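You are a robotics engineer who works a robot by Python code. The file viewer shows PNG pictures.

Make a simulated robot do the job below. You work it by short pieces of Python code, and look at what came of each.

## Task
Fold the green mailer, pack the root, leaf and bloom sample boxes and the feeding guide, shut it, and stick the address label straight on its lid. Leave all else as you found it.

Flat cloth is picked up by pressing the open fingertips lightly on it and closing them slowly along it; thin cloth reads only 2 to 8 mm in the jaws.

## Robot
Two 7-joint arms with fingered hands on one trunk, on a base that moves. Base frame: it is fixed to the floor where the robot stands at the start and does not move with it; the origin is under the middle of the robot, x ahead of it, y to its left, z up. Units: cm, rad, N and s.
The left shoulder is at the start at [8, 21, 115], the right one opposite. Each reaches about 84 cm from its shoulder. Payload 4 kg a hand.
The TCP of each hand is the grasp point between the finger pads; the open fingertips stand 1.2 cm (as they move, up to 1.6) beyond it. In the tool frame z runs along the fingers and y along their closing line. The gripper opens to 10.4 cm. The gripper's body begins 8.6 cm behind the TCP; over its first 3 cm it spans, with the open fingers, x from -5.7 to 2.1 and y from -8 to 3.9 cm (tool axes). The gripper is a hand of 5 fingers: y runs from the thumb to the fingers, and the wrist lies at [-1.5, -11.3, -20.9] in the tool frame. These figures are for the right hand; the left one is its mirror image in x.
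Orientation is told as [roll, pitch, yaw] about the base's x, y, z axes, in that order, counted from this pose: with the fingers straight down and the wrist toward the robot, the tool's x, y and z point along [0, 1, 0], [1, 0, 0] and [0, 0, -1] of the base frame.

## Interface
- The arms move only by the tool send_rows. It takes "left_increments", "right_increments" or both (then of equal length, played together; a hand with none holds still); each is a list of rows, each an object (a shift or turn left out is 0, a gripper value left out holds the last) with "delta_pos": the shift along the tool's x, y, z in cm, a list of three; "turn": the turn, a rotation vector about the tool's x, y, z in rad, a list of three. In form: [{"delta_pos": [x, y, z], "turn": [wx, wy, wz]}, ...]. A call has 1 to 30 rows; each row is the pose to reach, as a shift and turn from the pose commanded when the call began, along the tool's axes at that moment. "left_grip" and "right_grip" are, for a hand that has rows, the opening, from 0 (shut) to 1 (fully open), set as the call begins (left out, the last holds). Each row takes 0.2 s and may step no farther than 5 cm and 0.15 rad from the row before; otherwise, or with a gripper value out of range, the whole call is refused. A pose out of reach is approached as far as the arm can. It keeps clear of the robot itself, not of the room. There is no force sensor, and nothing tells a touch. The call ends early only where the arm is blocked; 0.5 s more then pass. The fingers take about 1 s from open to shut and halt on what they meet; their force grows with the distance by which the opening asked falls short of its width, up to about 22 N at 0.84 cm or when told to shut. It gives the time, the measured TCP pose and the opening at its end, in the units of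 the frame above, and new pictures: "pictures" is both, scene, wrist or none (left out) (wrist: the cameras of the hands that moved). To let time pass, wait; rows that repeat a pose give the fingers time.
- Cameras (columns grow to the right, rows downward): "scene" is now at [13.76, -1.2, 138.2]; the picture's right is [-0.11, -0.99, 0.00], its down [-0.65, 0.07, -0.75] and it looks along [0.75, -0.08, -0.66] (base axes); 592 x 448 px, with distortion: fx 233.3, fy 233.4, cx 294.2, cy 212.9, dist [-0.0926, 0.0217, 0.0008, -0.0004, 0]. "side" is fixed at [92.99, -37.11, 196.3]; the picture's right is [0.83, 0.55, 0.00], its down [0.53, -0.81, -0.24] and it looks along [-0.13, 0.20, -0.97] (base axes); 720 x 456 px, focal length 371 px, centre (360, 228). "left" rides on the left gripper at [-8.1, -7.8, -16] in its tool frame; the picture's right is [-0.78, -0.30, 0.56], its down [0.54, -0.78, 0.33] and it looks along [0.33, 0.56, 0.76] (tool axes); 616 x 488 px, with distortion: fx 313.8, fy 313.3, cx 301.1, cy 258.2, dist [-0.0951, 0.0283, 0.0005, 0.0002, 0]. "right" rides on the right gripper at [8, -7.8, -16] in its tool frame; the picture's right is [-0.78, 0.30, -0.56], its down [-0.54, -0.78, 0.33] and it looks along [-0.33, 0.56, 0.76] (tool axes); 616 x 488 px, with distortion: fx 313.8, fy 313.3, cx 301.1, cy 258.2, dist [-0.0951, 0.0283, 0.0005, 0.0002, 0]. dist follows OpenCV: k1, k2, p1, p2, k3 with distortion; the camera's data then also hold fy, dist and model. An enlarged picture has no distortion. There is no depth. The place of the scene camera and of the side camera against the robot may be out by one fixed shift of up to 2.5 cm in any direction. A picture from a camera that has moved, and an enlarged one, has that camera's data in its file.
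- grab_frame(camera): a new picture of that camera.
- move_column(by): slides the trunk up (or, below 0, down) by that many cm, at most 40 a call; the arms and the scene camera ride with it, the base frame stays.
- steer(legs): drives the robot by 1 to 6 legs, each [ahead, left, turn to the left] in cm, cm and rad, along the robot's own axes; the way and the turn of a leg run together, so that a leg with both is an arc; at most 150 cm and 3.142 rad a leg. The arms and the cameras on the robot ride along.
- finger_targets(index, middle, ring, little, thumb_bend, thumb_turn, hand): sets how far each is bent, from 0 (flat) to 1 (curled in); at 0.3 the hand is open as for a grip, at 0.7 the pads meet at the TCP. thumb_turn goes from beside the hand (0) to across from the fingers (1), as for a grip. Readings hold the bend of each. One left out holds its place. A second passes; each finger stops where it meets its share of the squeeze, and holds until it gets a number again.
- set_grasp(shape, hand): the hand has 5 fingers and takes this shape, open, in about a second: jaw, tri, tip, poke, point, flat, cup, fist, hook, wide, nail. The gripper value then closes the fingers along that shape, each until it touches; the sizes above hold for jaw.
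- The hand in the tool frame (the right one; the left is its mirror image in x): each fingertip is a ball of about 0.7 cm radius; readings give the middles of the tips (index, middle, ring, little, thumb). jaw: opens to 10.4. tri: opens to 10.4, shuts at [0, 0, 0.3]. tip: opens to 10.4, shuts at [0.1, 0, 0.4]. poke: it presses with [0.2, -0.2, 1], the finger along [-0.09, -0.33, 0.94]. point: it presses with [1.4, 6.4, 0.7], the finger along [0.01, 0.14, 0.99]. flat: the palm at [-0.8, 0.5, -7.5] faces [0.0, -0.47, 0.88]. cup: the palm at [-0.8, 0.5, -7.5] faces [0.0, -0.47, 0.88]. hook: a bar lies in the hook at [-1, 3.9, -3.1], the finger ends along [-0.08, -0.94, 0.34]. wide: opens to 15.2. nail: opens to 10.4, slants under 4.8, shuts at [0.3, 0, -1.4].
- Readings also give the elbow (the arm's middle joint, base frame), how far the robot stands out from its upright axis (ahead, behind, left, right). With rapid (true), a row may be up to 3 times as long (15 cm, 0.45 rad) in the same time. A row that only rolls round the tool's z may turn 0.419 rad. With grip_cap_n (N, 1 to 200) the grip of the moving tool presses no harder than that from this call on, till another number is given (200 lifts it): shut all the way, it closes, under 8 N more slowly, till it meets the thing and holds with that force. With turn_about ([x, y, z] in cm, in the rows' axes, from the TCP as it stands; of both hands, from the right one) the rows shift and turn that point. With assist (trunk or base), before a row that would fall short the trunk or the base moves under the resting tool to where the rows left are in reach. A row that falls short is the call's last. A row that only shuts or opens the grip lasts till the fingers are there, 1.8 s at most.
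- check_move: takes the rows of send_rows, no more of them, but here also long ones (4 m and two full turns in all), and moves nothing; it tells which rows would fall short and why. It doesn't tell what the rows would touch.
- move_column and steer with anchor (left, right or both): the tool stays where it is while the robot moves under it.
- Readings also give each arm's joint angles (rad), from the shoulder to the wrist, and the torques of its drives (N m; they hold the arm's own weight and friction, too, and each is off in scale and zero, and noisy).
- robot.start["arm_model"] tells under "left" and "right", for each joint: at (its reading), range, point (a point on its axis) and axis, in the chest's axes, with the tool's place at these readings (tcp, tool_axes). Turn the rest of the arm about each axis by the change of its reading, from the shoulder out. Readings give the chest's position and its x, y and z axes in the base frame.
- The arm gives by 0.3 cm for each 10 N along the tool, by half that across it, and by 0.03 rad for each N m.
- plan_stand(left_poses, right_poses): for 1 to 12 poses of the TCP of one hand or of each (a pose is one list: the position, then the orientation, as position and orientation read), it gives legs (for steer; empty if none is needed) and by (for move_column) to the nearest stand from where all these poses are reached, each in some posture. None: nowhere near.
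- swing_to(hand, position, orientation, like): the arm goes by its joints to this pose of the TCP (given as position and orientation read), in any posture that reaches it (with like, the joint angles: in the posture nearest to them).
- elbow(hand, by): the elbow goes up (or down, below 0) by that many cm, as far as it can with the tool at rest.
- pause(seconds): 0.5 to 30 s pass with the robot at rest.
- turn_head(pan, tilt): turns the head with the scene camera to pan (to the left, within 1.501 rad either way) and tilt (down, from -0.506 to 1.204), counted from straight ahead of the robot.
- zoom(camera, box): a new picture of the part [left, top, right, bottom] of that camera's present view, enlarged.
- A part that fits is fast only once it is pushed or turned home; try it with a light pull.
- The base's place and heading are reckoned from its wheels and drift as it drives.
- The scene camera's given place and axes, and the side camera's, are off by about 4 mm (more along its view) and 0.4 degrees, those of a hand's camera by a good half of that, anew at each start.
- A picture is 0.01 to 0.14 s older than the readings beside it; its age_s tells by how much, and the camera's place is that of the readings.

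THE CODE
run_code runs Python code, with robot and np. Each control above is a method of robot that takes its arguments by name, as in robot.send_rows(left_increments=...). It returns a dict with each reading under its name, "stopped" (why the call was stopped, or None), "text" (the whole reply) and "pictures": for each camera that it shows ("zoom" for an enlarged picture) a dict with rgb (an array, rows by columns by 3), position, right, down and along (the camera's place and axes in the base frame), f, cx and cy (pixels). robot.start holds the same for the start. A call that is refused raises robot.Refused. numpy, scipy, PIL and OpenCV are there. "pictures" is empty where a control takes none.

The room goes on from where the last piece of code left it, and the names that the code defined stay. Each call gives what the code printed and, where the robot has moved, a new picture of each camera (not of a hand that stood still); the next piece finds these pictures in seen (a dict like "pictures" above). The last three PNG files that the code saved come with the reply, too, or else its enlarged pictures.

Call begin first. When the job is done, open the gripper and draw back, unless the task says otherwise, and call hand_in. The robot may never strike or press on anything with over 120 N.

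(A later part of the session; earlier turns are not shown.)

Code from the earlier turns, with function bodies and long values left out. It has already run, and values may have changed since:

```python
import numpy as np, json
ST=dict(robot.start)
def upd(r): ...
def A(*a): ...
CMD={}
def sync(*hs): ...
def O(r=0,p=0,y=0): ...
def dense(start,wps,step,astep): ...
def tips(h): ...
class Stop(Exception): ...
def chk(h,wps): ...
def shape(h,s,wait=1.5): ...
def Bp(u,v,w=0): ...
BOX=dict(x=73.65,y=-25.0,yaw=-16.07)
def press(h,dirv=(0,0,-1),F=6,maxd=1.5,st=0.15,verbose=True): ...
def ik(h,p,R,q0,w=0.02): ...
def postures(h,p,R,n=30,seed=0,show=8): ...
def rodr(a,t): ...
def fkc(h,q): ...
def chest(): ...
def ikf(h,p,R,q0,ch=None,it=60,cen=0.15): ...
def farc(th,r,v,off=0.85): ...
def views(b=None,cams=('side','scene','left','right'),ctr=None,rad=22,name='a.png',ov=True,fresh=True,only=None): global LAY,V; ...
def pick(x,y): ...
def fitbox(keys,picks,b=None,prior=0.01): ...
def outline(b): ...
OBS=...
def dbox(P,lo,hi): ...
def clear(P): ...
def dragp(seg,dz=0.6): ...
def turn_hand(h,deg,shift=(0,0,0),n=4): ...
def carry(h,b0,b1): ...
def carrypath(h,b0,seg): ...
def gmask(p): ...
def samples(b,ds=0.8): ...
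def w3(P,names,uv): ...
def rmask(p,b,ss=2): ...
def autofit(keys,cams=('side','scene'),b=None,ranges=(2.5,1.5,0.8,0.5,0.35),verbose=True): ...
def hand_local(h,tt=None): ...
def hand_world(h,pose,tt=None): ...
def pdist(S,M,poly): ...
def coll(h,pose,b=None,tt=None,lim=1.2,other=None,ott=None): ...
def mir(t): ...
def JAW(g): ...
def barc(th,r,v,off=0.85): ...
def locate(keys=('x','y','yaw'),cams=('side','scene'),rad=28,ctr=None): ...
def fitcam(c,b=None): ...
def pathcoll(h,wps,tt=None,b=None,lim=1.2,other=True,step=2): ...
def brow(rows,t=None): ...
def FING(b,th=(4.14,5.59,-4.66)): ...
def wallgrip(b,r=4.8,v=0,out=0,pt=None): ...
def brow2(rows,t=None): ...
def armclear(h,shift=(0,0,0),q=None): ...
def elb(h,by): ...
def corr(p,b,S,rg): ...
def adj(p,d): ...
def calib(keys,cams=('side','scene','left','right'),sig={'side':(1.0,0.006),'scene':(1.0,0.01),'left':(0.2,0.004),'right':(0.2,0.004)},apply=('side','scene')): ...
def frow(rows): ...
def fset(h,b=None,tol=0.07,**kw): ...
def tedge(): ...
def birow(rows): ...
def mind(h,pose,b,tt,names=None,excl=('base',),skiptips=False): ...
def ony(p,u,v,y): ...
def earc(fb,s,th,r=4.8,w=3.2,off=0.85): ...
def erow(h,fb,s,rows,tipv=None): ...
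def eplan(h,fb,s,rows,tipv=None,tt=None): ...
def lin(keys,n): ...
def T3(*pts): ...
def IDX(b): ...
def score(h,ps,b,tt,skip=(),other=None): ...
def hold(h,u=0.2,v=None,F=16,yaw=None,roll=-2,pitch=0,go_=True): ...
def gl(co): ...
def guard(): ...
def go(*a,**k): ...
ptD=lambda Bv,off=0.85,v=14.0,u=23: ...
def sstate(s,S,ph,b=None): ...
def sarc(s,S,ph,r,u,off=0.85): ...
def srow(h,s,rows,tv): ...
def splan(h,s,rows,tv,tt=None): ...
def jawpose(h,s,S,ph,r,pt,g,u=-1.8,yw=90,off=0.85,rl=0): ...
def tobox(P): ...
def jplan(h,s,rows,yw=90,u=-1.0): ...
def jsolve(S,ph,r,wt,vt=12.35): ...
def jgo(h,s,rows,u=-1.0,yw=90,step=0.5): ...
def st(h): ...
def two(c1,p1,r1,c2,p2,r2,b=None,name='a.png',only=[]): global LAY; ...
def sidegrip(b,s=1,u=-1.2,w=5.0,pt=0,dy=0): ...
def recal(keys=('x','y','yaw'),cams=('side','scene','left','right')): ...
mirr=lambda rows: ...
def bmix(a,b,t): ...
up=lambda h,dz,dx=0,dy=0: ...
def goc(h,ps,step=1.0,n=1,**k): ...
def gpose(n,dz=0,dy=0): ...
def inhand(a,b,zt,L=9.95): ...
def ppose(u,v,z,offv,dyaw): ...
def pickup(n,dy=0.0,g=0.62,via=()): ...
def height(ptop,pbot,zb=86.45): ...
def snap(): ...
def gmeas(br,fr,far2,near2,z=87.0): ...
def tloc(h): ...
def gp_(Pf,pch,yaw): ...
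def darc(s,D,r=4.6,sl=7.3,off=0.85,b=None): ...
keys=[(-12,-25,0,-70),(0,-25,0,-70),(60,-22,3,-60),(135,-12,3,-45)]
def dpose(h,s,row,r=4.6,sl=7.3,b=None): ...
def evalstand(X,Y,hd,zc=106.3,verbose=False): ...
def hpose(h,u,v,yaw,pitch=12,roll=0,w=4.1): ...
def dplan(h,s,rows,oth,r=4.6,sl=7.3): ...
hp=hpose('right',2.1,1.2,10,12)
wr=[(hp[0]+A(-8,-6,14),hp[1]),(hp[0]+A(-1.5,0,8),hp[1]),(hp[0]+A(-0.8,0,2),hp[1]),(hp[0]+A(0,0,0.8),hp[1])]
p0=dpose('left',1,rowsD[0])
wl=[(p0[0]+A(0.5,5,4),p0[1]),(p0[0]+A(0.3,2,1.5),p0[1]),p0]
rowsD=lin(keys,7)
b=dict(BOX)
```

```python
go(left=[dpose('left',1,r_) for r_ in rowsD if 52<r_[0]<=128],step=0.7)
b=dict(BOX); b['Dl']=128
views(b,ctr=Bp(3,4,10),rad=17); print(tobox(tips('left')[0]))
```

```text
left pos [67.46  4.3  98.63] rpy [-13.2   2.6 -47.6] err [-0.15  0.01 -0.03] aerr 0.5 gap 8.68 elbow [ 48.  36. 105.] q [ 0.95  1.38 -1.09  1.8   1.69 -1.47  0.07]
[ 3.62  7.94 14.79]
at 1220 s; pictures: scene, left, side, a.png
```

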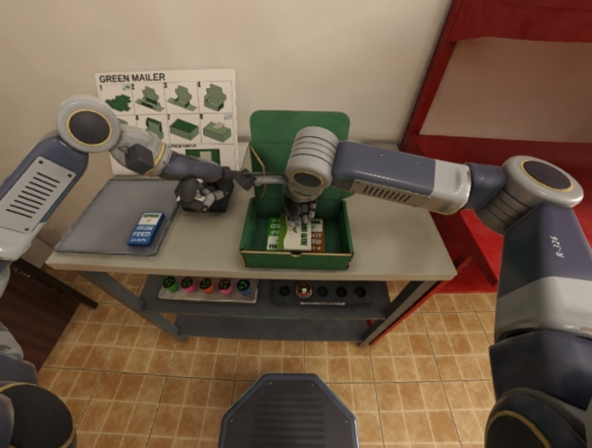

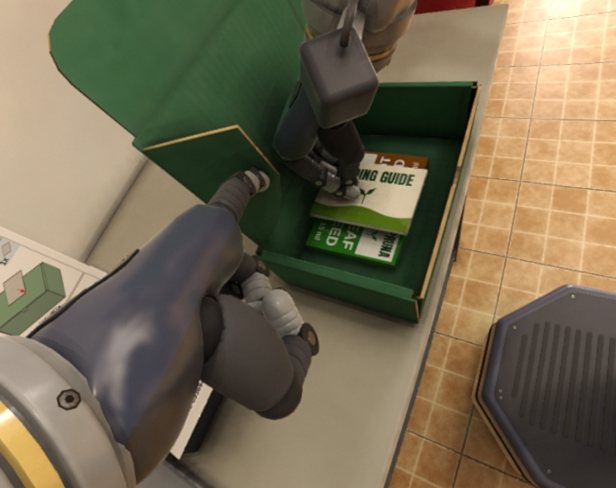

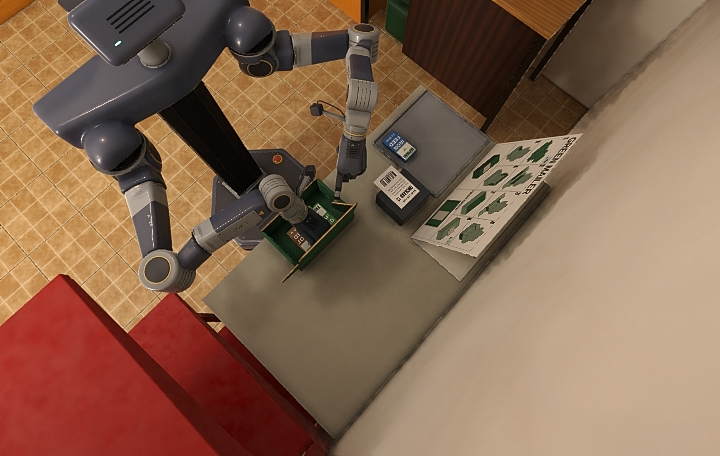

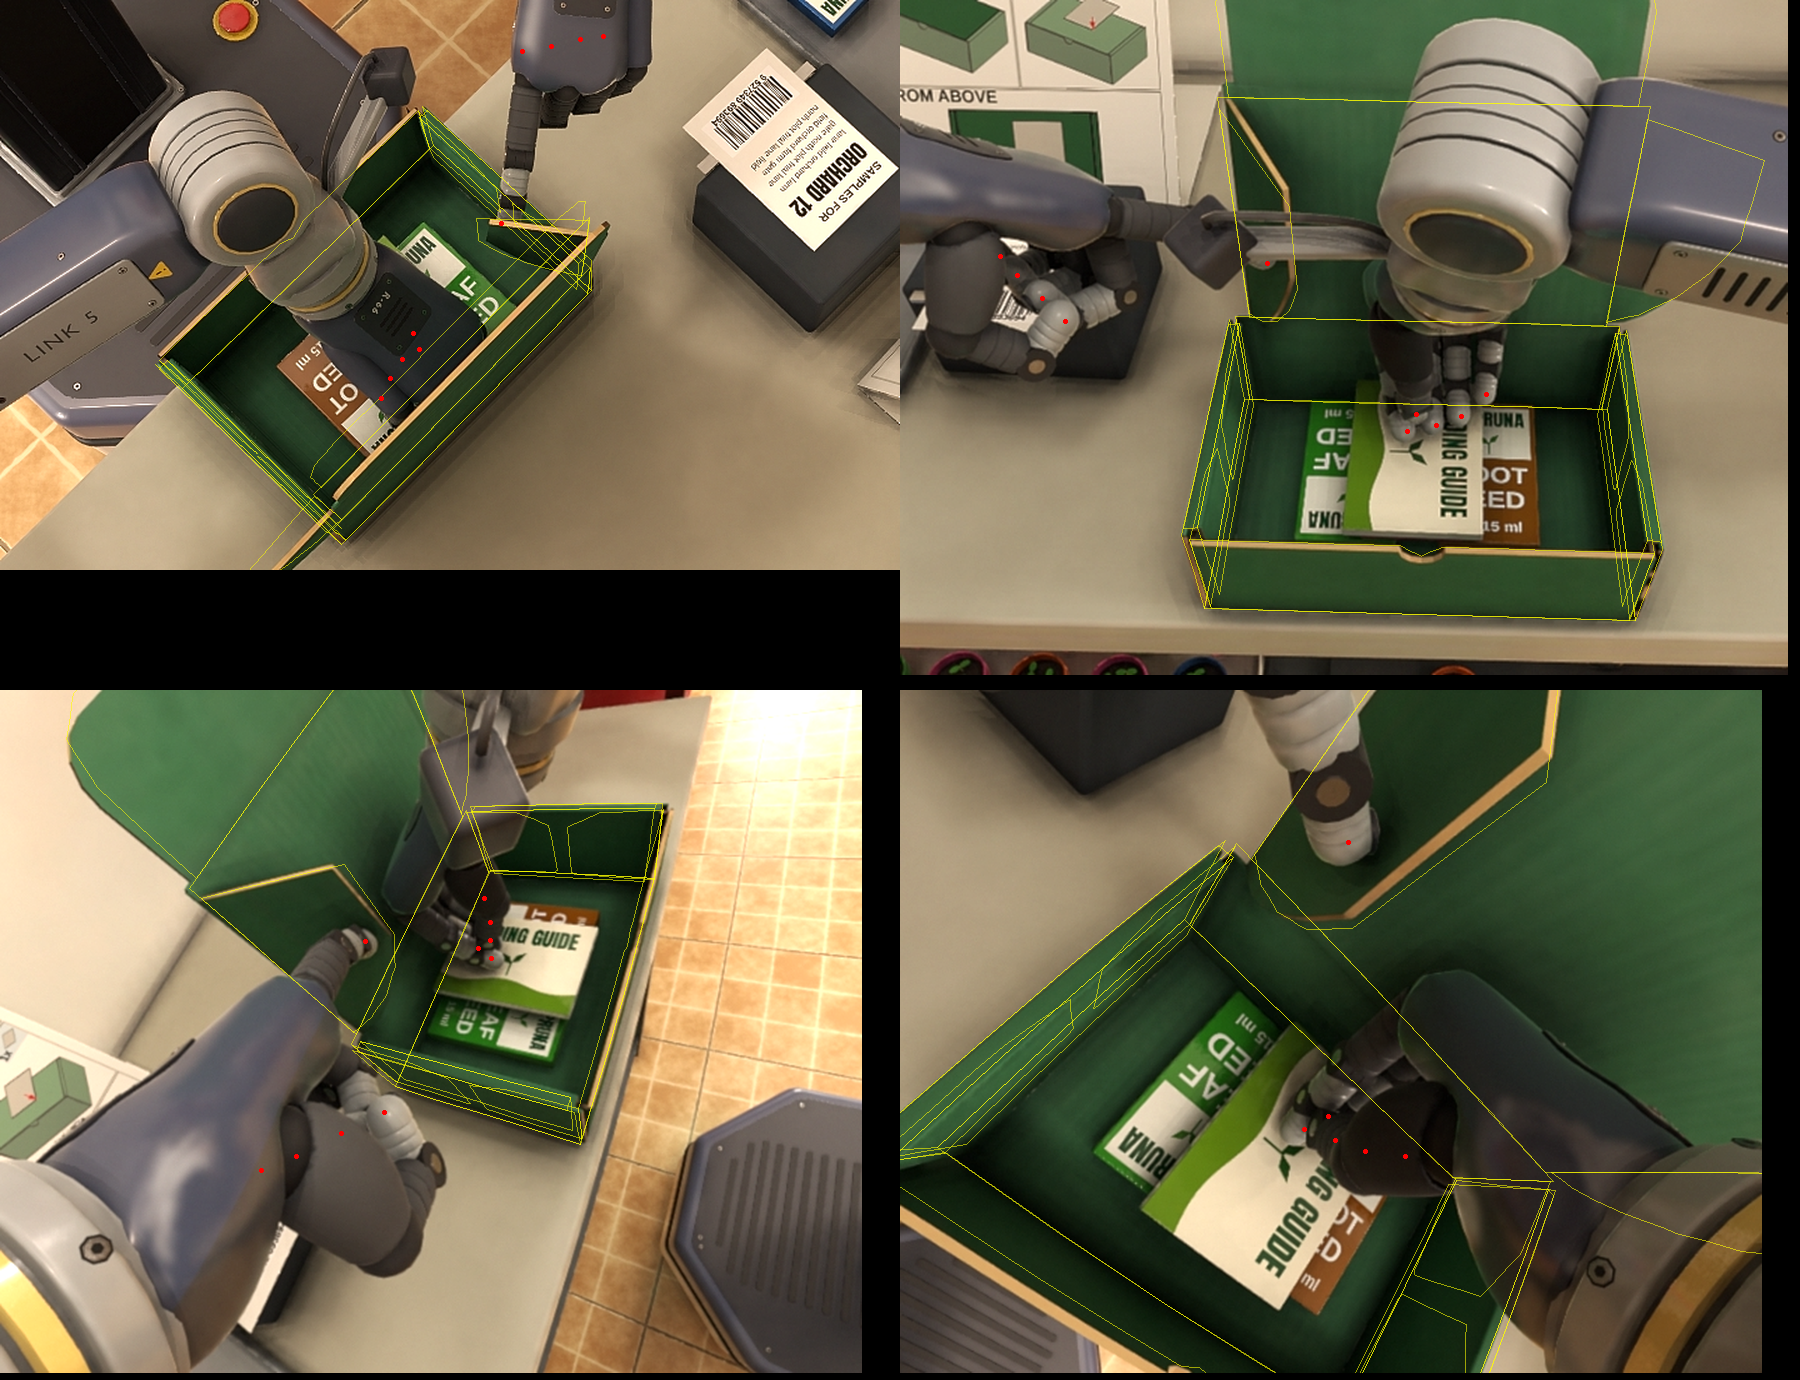

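```python
print(tobox(T3((333,867),(1287,188),(1548,750))[0]), tobox(T3((203,897),(1226,101))[0]))
go(left=dpose('left',1,(131,-12.5,3,-46)),step=0.7,quiet=True)
go(left=[dpose('left',1,r_) for r_ in rowsD[::-1] if 58<=r_[0]<=128],step=1.0)
b=dict(BOX); b['Dl']=85
views(b,ctr=Bp(3,4,10),rad=17)
```

```text
[ 4.13  6.7  18.65] [ 8.91 10.03 20.27]
left pos [69.98 10.67 98.33] rpy [-22.    2.6 -61.1] err [-0.03  0.04 -0.21] aerr 0.4 gap 8.63 elbow [ 48.  35. 104.] q [ 0.92  1.36 -1.05  1.4   1.9  -1.7  -0.39]
at 1224 s; pictures: scene, left, side, a.png
```

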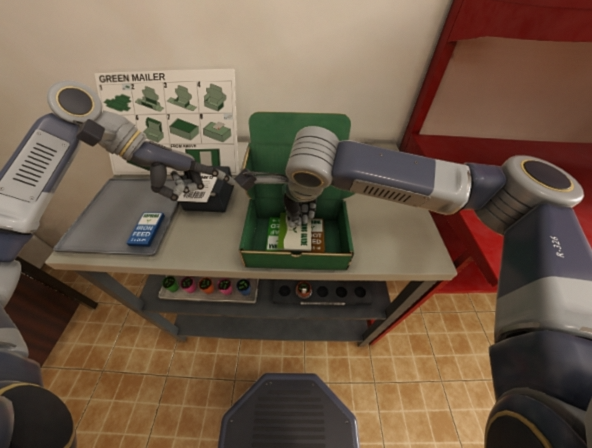

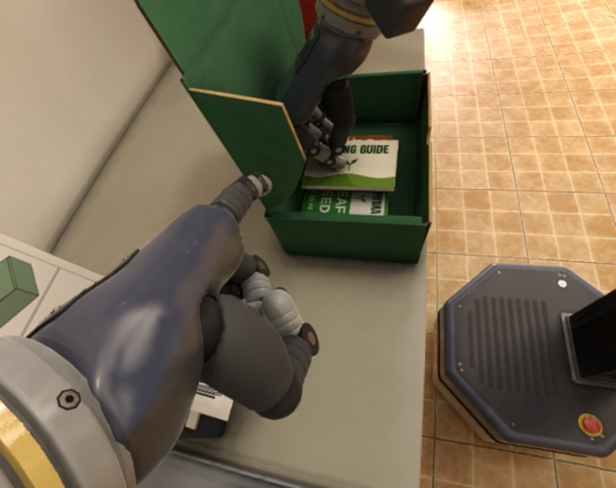

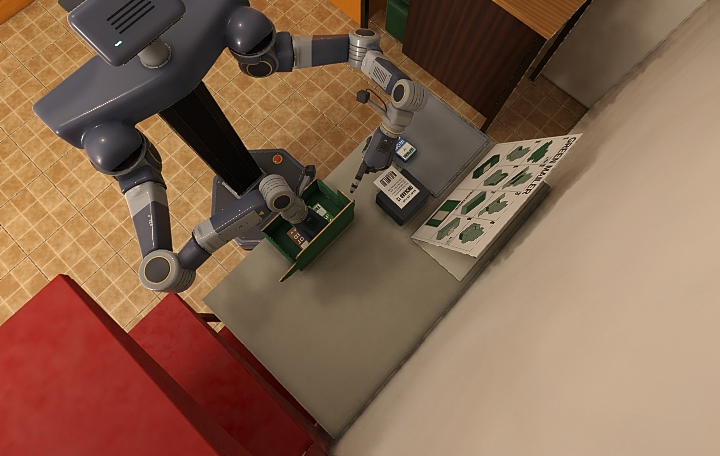

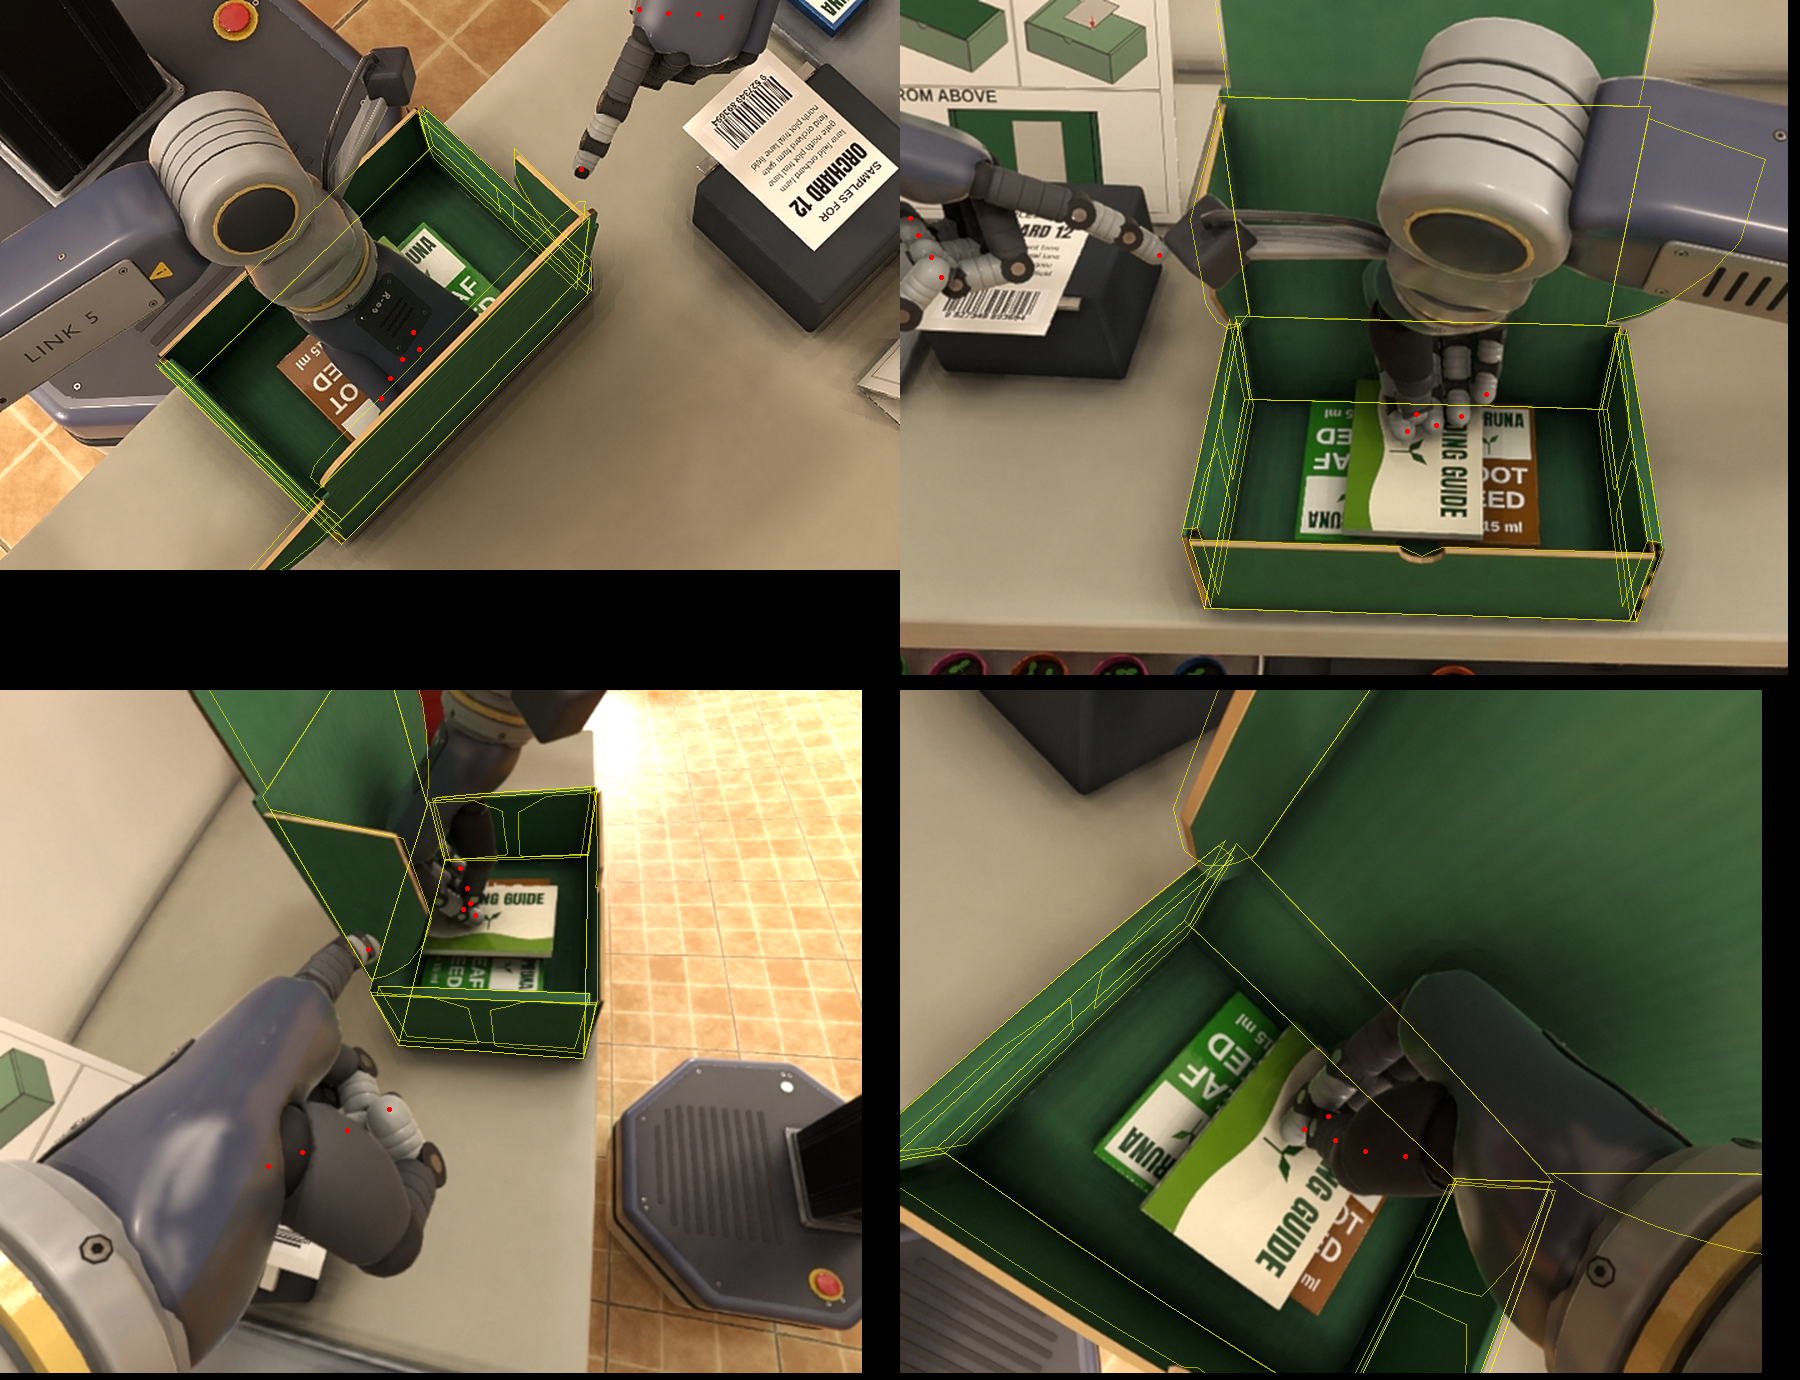

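```python
BOX['Dl']=87; BOX['L']=-2
wl=[up('left',2,dy=4),(A(66,18,104),O(-8,5,-45))]
go(left=wl,step=2)
wr=[up('right',2.2,dx=-0.3),up('right',5,dx=-1.5),up('right',11,dx=-3),(A(63,-26,104),O(5,5,30)),(A(66,-38,105),O(10,3,52))]
pathcoll('right',wr); print(chk('right',wr))
go(right=wr,step=2); print(armclear('right'))
shape('right','poke'); fset('right',index=0)
shape('left','jaw'); go(left=CMD['left'],lg=0.0,cap=200); upd(robot.pause(seconds=0.8)); print(ST['left_fingertips'])
views(BOX,ctr=Bp(3,0,10),rad=20); autofit(['x','y','yaw','L','Dl'],cams=('side','scene','left','right')); views(BOX,fresh=False)
```

```text
left pos [ 66.03  18.19 103.87] rpy [ -7.8   5.  -45.1] err [ 0.03  0.19 -0.13] aerr 0.2 gap 8.63 elbow [ 41.  39. 107.] q [ 1.2   1.48 -0.93  1.66  1.83 -1.72 -0.2 ]
  0 [ 71.51 -10.97  90.68] B-middle1 0.9; L-middle1 0.1
  1 [ 71.36 -10.97  91.78] L-middle1 0.4
  2 [ 70.76 -10.97  93.18] L-middle1 1.1
  21 [ 65.14 -34.57 104.71] UPPER-wrist 0.7
  22 [ 65.57 -36.29 104.86] UPPER-wrist -1.5
  23 [ 66. -38. 105.] UPPER-wrist -3.6
every row is in reach
right fingertips at the last pose, as now bent (base frame): [[57.9, -48.5, 104.8], [59.2, -49.4, 104.4], [60.4, -50.6, 104.4], [61.7, -51.7, 105.4], [59.1, -48.5, 105.0]]
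STOPPED stopped in row 24 (right hand): the arm was blocked; the commanded pose is now the measured one ['stopped in row 24 (right hand): the arm was blocked; the commanded pose is now the measured one']
right pos [ 65.5  -36.46 103.71] rpy [ 9.6  3.3 53.3] err [-0.5   1.54 -1.29] aerr 1.4 gap 0.0 elbow [ 43. -59. 106.] q [ 1.16  1.44 -0.89  1.66  1.87 -1.77 -0.27]
Traceback (most recent call last):
  File "code216", line 6, in <module>
    go(right=wr,step=2); print(armclear('right'))
    ~~^^^^^^^^^^^^^^^^^
  File "code91", line 8, in go
    guard(); return _go0(*a,**k)
                    ~~~~^^^^^^^^
  File "code17", line 27, in go
    raise Stop(r['stopped'])
Stop: stopped in row 24 (right hand): the arm was blocked; the commanded pose is now the measured one
at 1233 s; pictures: scene, right, left, side
```

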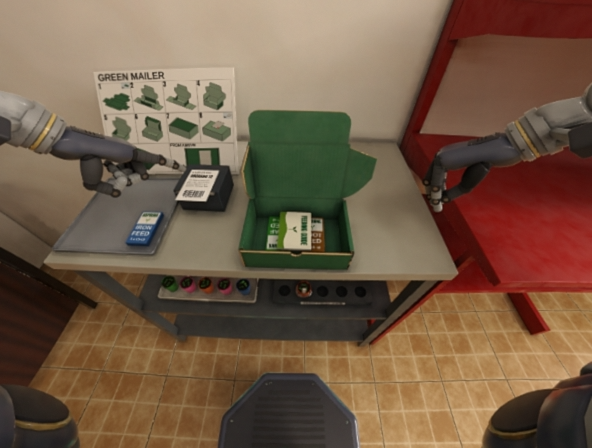

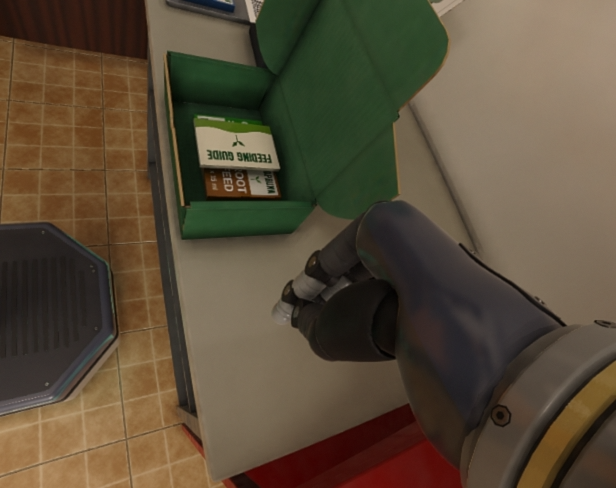

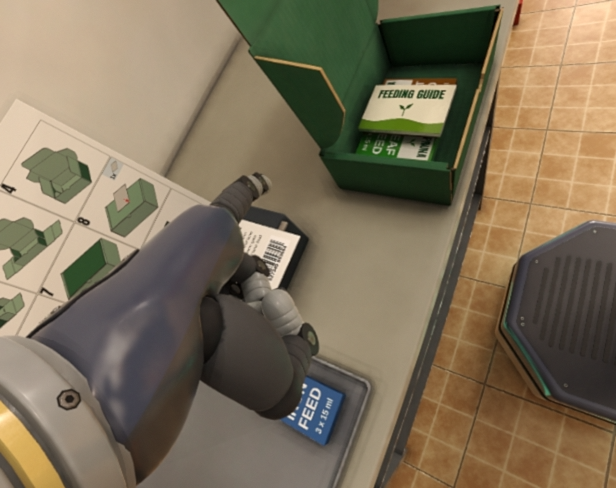

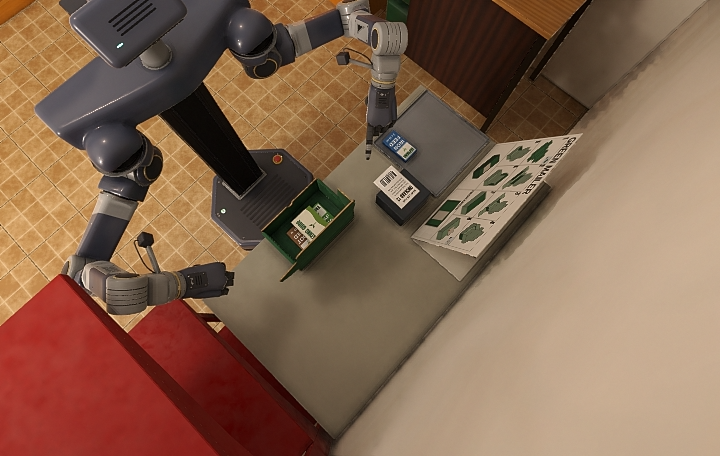

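```python
sync('right')
go(right=[up('right',-2.5,dy=2.5),(A(64,-32,99.5),O(8,3,48))],step=1.5)
print(armclear('right'), coll('right',CMD['right']))
def safe(h,wps,tt=None,lim=1.5,armlim=2.0,handlim=1.0,step=2,other=None):
    if isinstance(wps,tuple): wps=[wps]
    o='left' if h=='right' else 'right'; q=np.array(ST[h+'_joint angles']); worst={}
    S2,L2=hand_world(o,other or CMD[o])
    for ps in dense(CMD[h],wps,step,0.15):
        S,Lb=hand_world(h,ps,tt)
        for k,(lo,hi) in OBS.items():
            if k in('table','tray'): continue
            d=(np.linalg.norm(np.maximum(0,np.maximum(A(*lo)-S[:,:3],S[:,:3]-A(*hi))),axis=1)-S[:,3]).min(); worst[k]=min(worst.get(k,99),d-lim)
        D=(np.linalg.norm(S[:,None,:3]-S2[None,:,:3],axis=2)-S[:,3:4]-S2[None,:,3]).min(); worst['hand']=min(worst.get('hand',99),D-handlim)
        q,e,m,el=ikf(h,ps[0],ps[1],q,it=25)
        for k,d in armclear(h,q=q).items(): worst['arm-'+k]=min(worst.get('arm-'+k,99),d-armlim)
    bad={k:round(float(v),1) for k,v in worst.items() if v<0}
    if bad: raise Stop('unsafe path %s %s'%(h,bad))
    return {k:round(float(v),1) for k,v in worst.items() if v<3}
def sgo(left=None,right=None,lim=1.5,armlim=2.0,handlim=1.0,**k):
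    for h,w in(('left',left),('right',right)):
        if w is not None:
            m=safe(h,w,lim=lim,armlim=armlim,handlim=handlim)
            if m: print(h,'margins',m)
    return go(left=left,right=right,**k)
two('side',A(58,-50,126),12,'scene',A(60,-50,110),25)
```

```text
right pos [ 63.86 -32.04  99.69] rpy [ 8.   2.9 48. ] err [-0.14 -0.04  0.19] aerr 0.1 gap 0.0 elbow [ 42. -58. 102.] q [ 1.17  1.32 -0.96  1.9   1.73 -1.64 -0.07]
{'upper': 4.5}
at 1234 s; pictures: scene, right, side, a.png
```

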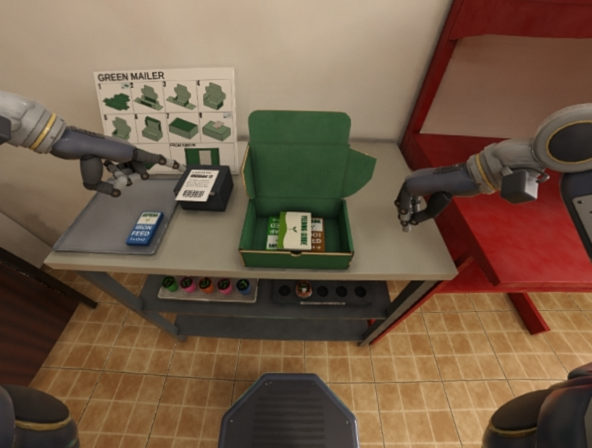

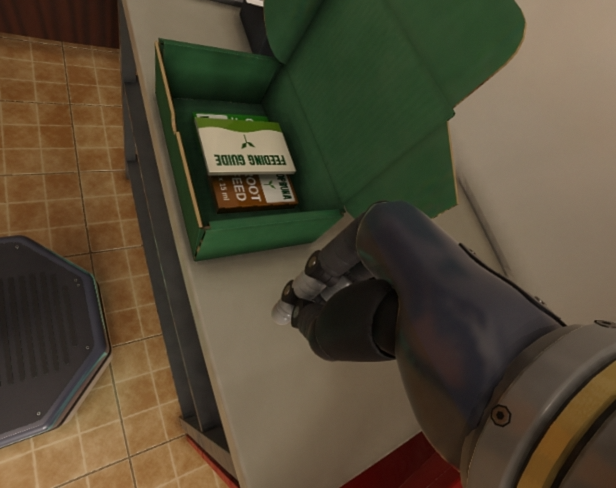

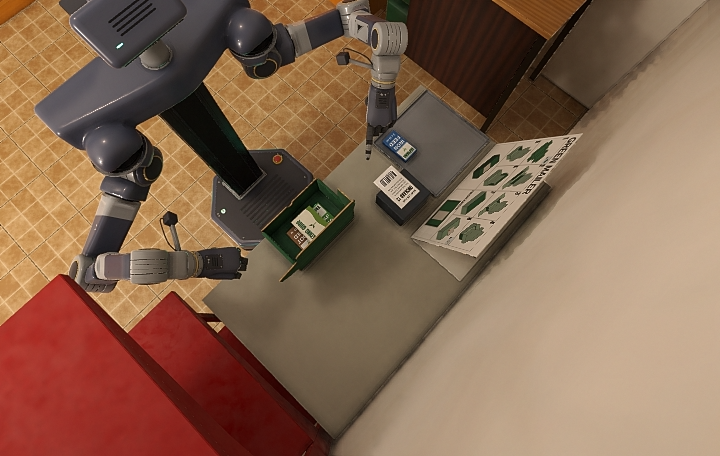

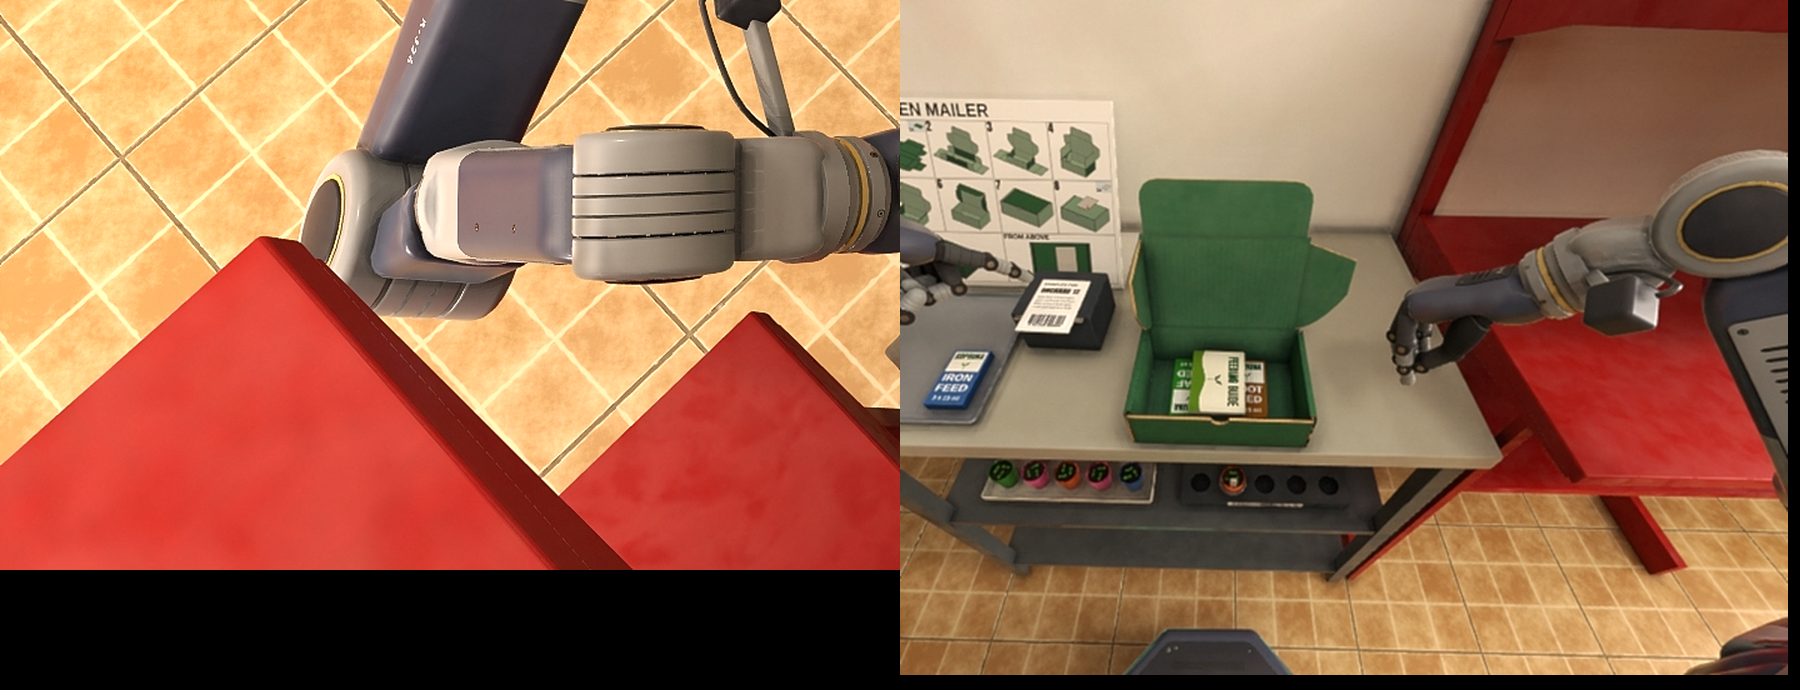

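```python
shape('right','poke'); fset('right',index=0)
shape('left','jaw'); go(left=CMD['left'],lg=0.0,cap=200); upd(robot.pause(seconds=0.8)); print(ST['left_fingertips'])
views(BOX,ctr=Bp(3,0,10),rad=20); autofit(['x','y','yaw','L','Dl'],cams=('side','scene','left','right')); views(BOX,fresh=False)
q=np.array(ST['right_joint angles'])
for ori in [(-25,0,-70),(-25,0,-55),(-30,15,-60),(-30,25,-55),(-35,20,-45)]:
  for D,r_,sl in [(0,4.6,7.3),(0,7.3,6.0),(-12,7.3,6.0),(30,7.3,6)]:
    ps=dpose('right',-1,(D,)+ori,r_,sl); q2,e,m,el=ikf('right',ps[0],ps[1],q)
    print(ori,D,r_,ps[0],'ik %.1f %.2f'%(e,m),armclear('right',q=q2),coll('right',ps,lim=0.8))
```

```text
right bend [0.23, 0.93, 0.95, 0.96, 1.0, 1.0] tips [[0.9, 6.83, -0.12], [-0.8, -0.4, -4.69], [-2.47, -0.74, -5.46], [-3.77, -0.85, -6.21], [0.55, -0.26, -4.04]]
left pos [ 66.12  17.98 103.94] rpy [ -8.1   5.2 -45.1] err [ 0.12 -0.02 -0.06] aerr 0.2 gap 0.03 elbow [ 41.  39. 107.] q [ 1.21  1.5  -0.93  1.66  1.85 -1.71 -0.2 ]
[[-0.73, 0.3, 0.41], [1.21, 0.1, 0.36], [2.88, 0.39, -0.08], [4.3, 0.58, -1.21], [0.03, 0.0, -0.05]]
{'x': 69.74, 'y': -11.38, 'yaw': -0.88, 'L': -3.39, 'Dl': 90.21} n [240, 217, 180, 174] med 0.06
(-25, 0, -70) 0 4.6 [ 75.25 -35.39  97.76] ik 0.0 0.25 {'upper': 5.3} Dr-indexT 0.2; Dr-index2 0.2
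(-25, 0, -70) 0 7.3 [ 75.08 -38.09  96.46] ik 0.0 0.23 {} Dr-indexT 0.8
(-25, 0, -70) -12 7.3 [ 76.58 -37.78  96.31] ik 0.0 0.22 {} 
(-25, 0, -70) 30 7.3 [ 71.35 -37.48  96.84] ik 0.0 0.27 {} 
(-25, 0, -55) 0 4.6 [ 73.05 -34.2   97.76] ik 0.0 0.43 {'upper': 5.3} Dr-indexT 0.2; Dr-index2 -0.1
(-25, 0, -55) 0 7.3 [ 72.88 -36.9   96.46] ik 0.0 0.41 {} Dr-indexT 0.8
(-25, 0, -55) -12 7.3 [ 74.37 -36.59  96.31] ik 0.0 0.40 {} 
(-25, 0, -55) 30 7.3 [ 69.14 -36.29  96.84] ik 0.0 0.42 {} 
(-30, 15, -60) 0 4.6 [ 73.33 -34.88 100.35] ik 0.0 0.22 {'upper': 2.4} Dr-indexT 0.1; Dr-index2 0.2; UPPER-wrist 2.4
(-30, 15, -60) 0 7.3 [ 73.16 -37.58  99.05] ik 0.0 0.22 {'upper': 2.7} Dr-indexT 0.8
(-30, 15, -60) -12 7.3 [ 74.66 -37.26  98.9 ] ik 0.0 0.21 {'upper': 2.9} 
(-30, 15, -60) 30 7.3 [ 69.42 -36.97  99.43] ik 0.0 0.25 {'upper': 2.4} UPPER-wrist 2.5
(-30, 25, -55) 0 4.6 [ 72.68 -34.29 102.09] ik 0.0 0.18 {'upper': 1.9} Dr-indexT 0.1; Dr-index1 0.2
(-30, 25, -55) 0 7.3 [ 72.51 -36.99 100.79] ik 0.0 0.18 {'upper': 1.4} Dr-indexT 0.8; UPPER-wrist 1.5
(-30, 25, -55) -12 7.3 [ 74.01 -36.68 100.64] ik 0.0 0.17 {'upper': 1.7} UPPER-wrist 1.9
(-30, 25, -55) 30 7.3 [ 68.77 -36.38 101.17] ik 0.0 0.21 {'upper': 1.4} UPPER-wrist 1.7
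(-35, 20, -45) 0 4.6 [ 71.17 -33.02 101.25] ik 0.0 0.29 {'upper': 2.3} Dr-indexT 0.1; Dr-index2 0.0; UPPER-wrist 2.4
(-35, 20, -45) 0 7.3 [ 71.   -35.71  99.95] ik 0.0 0.28 {'upper': 2.4} Dr-indexT 0.8; UPPER-wrist 2.5
(-35, 20, -45) -12 7.3 [ 72.5  -35.4   99.81] ik 0.0 0.28 {'upper': 2.6} 
(-35, 20, -45) 30 7.3 [ 67.27 -35.1  100.33] ik 0.0 0.31 {'upper': 2.2} UPPER-wrist 2.2
at 1254 s; pictures: scene, right, left, side, a.png
```

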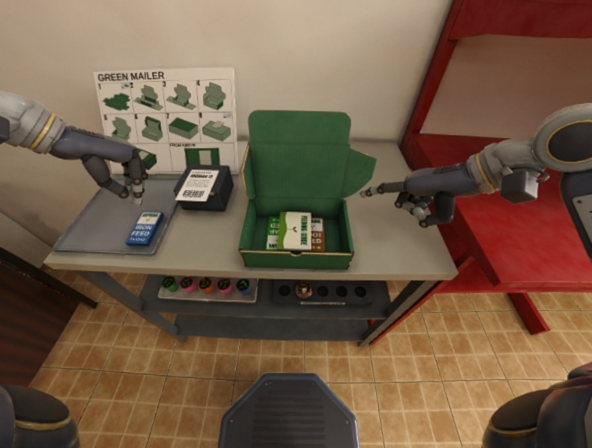

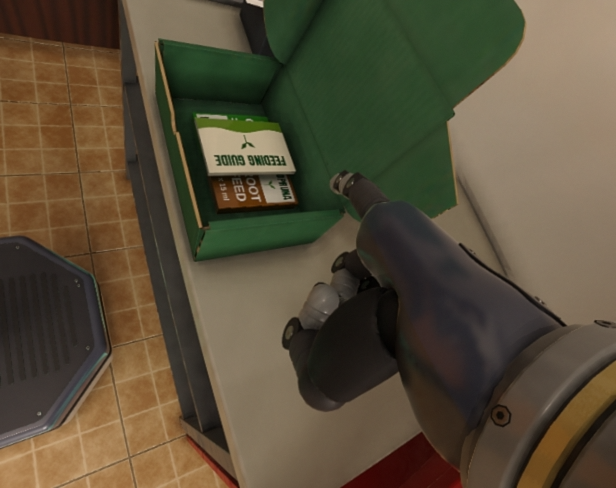

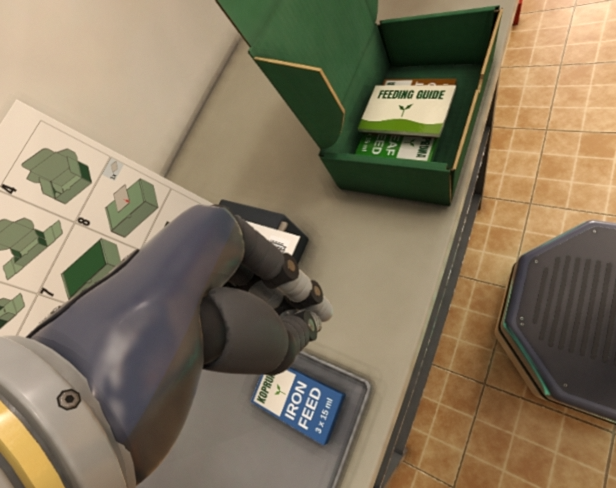

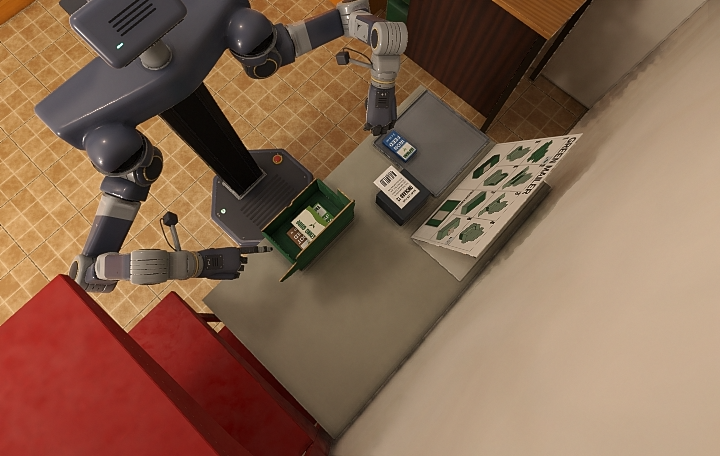

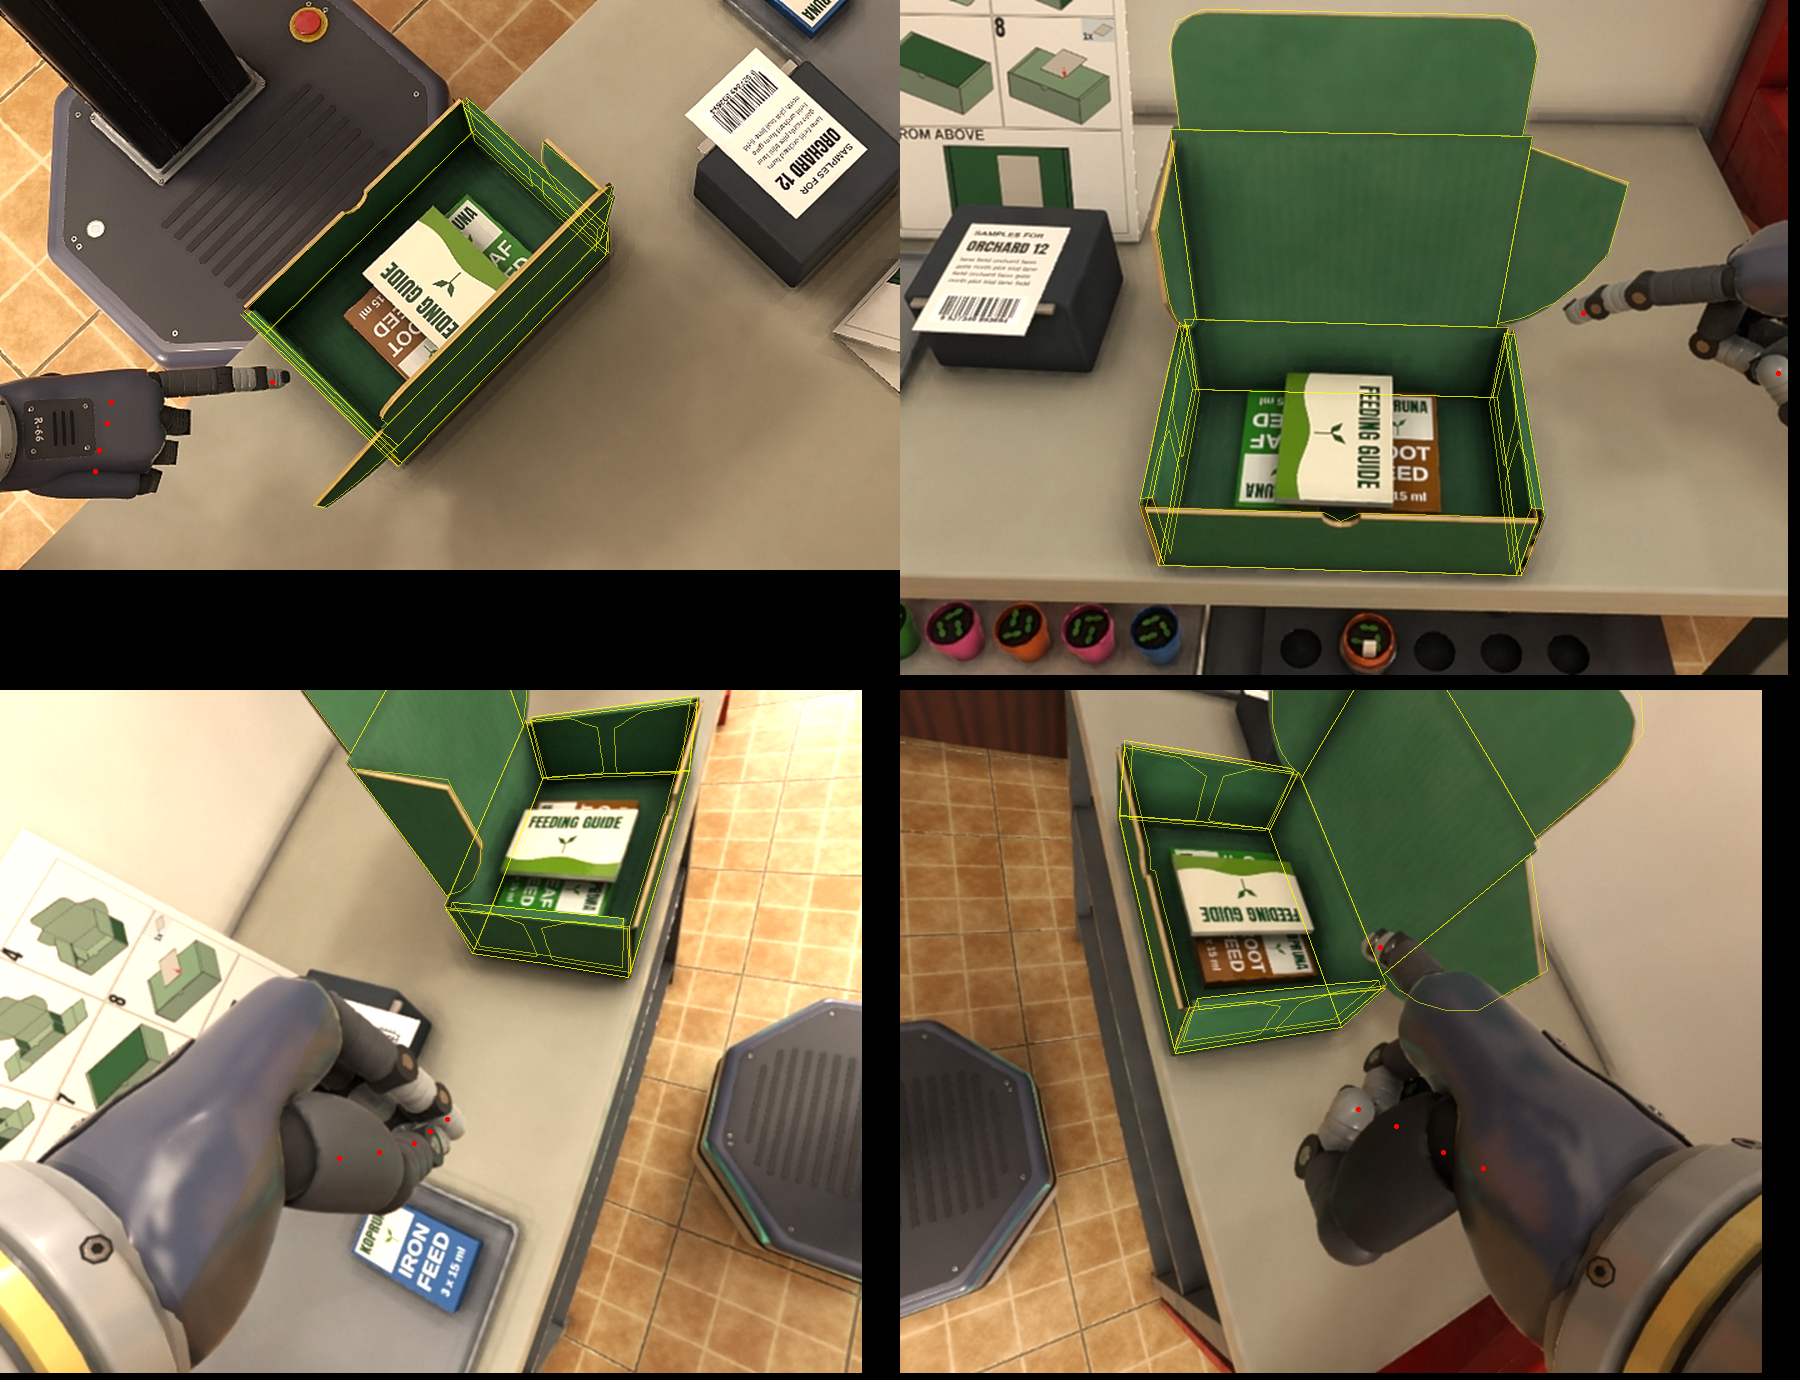

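```python
upd(robot.pause(seconds=0.5)); print(ST['right_bend'],ST['right_fingertips'][0])
TRv=np.array(ST['right_fingertips'][0]) if ST['right_bend'][0]<0.05 else None; assert TRv is not None
wr=[dpose('right',-1,(45,-15,-2,-58),7.8,6.0),dpose('right',-1,(15,-22,-3,-66),7.8,6.0),dpose('right',-1,(-12,-25,-3,-68),7.8,6.0),dpose('right',-1,(-14,-25,0,-70),4.6,7.0)]
pathcoll('right',wr,lim=0.8)
sgo(right=wr[:2],step=1.5,armlim=3); print(armclear('right'))
sgo(right=wr[2:],step=1.5,armlim=3); print(armclear('right'))
hp=hpose('left',2.6,-0.4,-10,12); print(coll('left',hp,lim=1.5))
wl=[(hp[0]+A(-8,8,13),hp[1]),(hp[0]+A(-3,0,9),hp[1]),(hp[0]+A(-0.8,0,2),hp[1]),(hp[0]+A(0,0,0.8),hp[1])]
pathcoll('left',wl)
sgo(left=wl,step=2.0)
goc('left',(hp[0]+A(0,0,0.4),hp[1]))
views(BOX,ctr=Bp(3,-4,10),rad=20)
```

```text
[0.0, 0.93, 0.95, 0.96, 1.0, 1.0] [1.03, 9.61, -2.48]
  7 [ 74.4  -38.05  96.12] Dr-indexT 0.8
right margins {'upper': 2.4, 'arm-upper': 0.8}
right pos [ 72.46 -38.15  96.15] rpy [21.9 -3.  65. ] err [-0.04 -0.02 -0.15] aerr 0.1 gap 8.55 elbow [ 48. -56. 103.] q [ 0.94  1.32 -0.99  1.13  1.89 -1.83 -0.73]
{'shelf': 4.0}
right margins {'arm-upper': 2.7}
right pos [ 76.21 -35.03  97.41] rpy [24.9 -0.2 68.9] err [ 0.02  0.01 -0.07] aerr 0.4 gap 8.55 elbow [ 53. -52. 106.] q [ 0.73  1.43 -1.02  0.89  1.89 -1.87 -0.77]
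{'shelf': 4.3, 'upper': 5.5}
B-ring1 0.7; L-middle1 -0.1
  20 [ 71.06 -11.12  92.94] L-middle1 0.9
  21 [ 71.86 -11.12  91.74] B-ring1 1.0; L-middle1 -0.0
left pos [ 71.9  -11.2   91.69] rpy [  0.2  12.1 -11.1] err [ 0.04 -0.09 -0.05] aerr 0.3 gap 0.03 elbow [ 60.  21. 113.] q [ 0.29  1.61 -1.51  1.63  1.22 -1.45  1.16]
left at [ 71.87 -11.23  91.15] want [ 71.86 -11.12  91.34]
at 1266 s; pictures: scene, right, left, side, a.png
```

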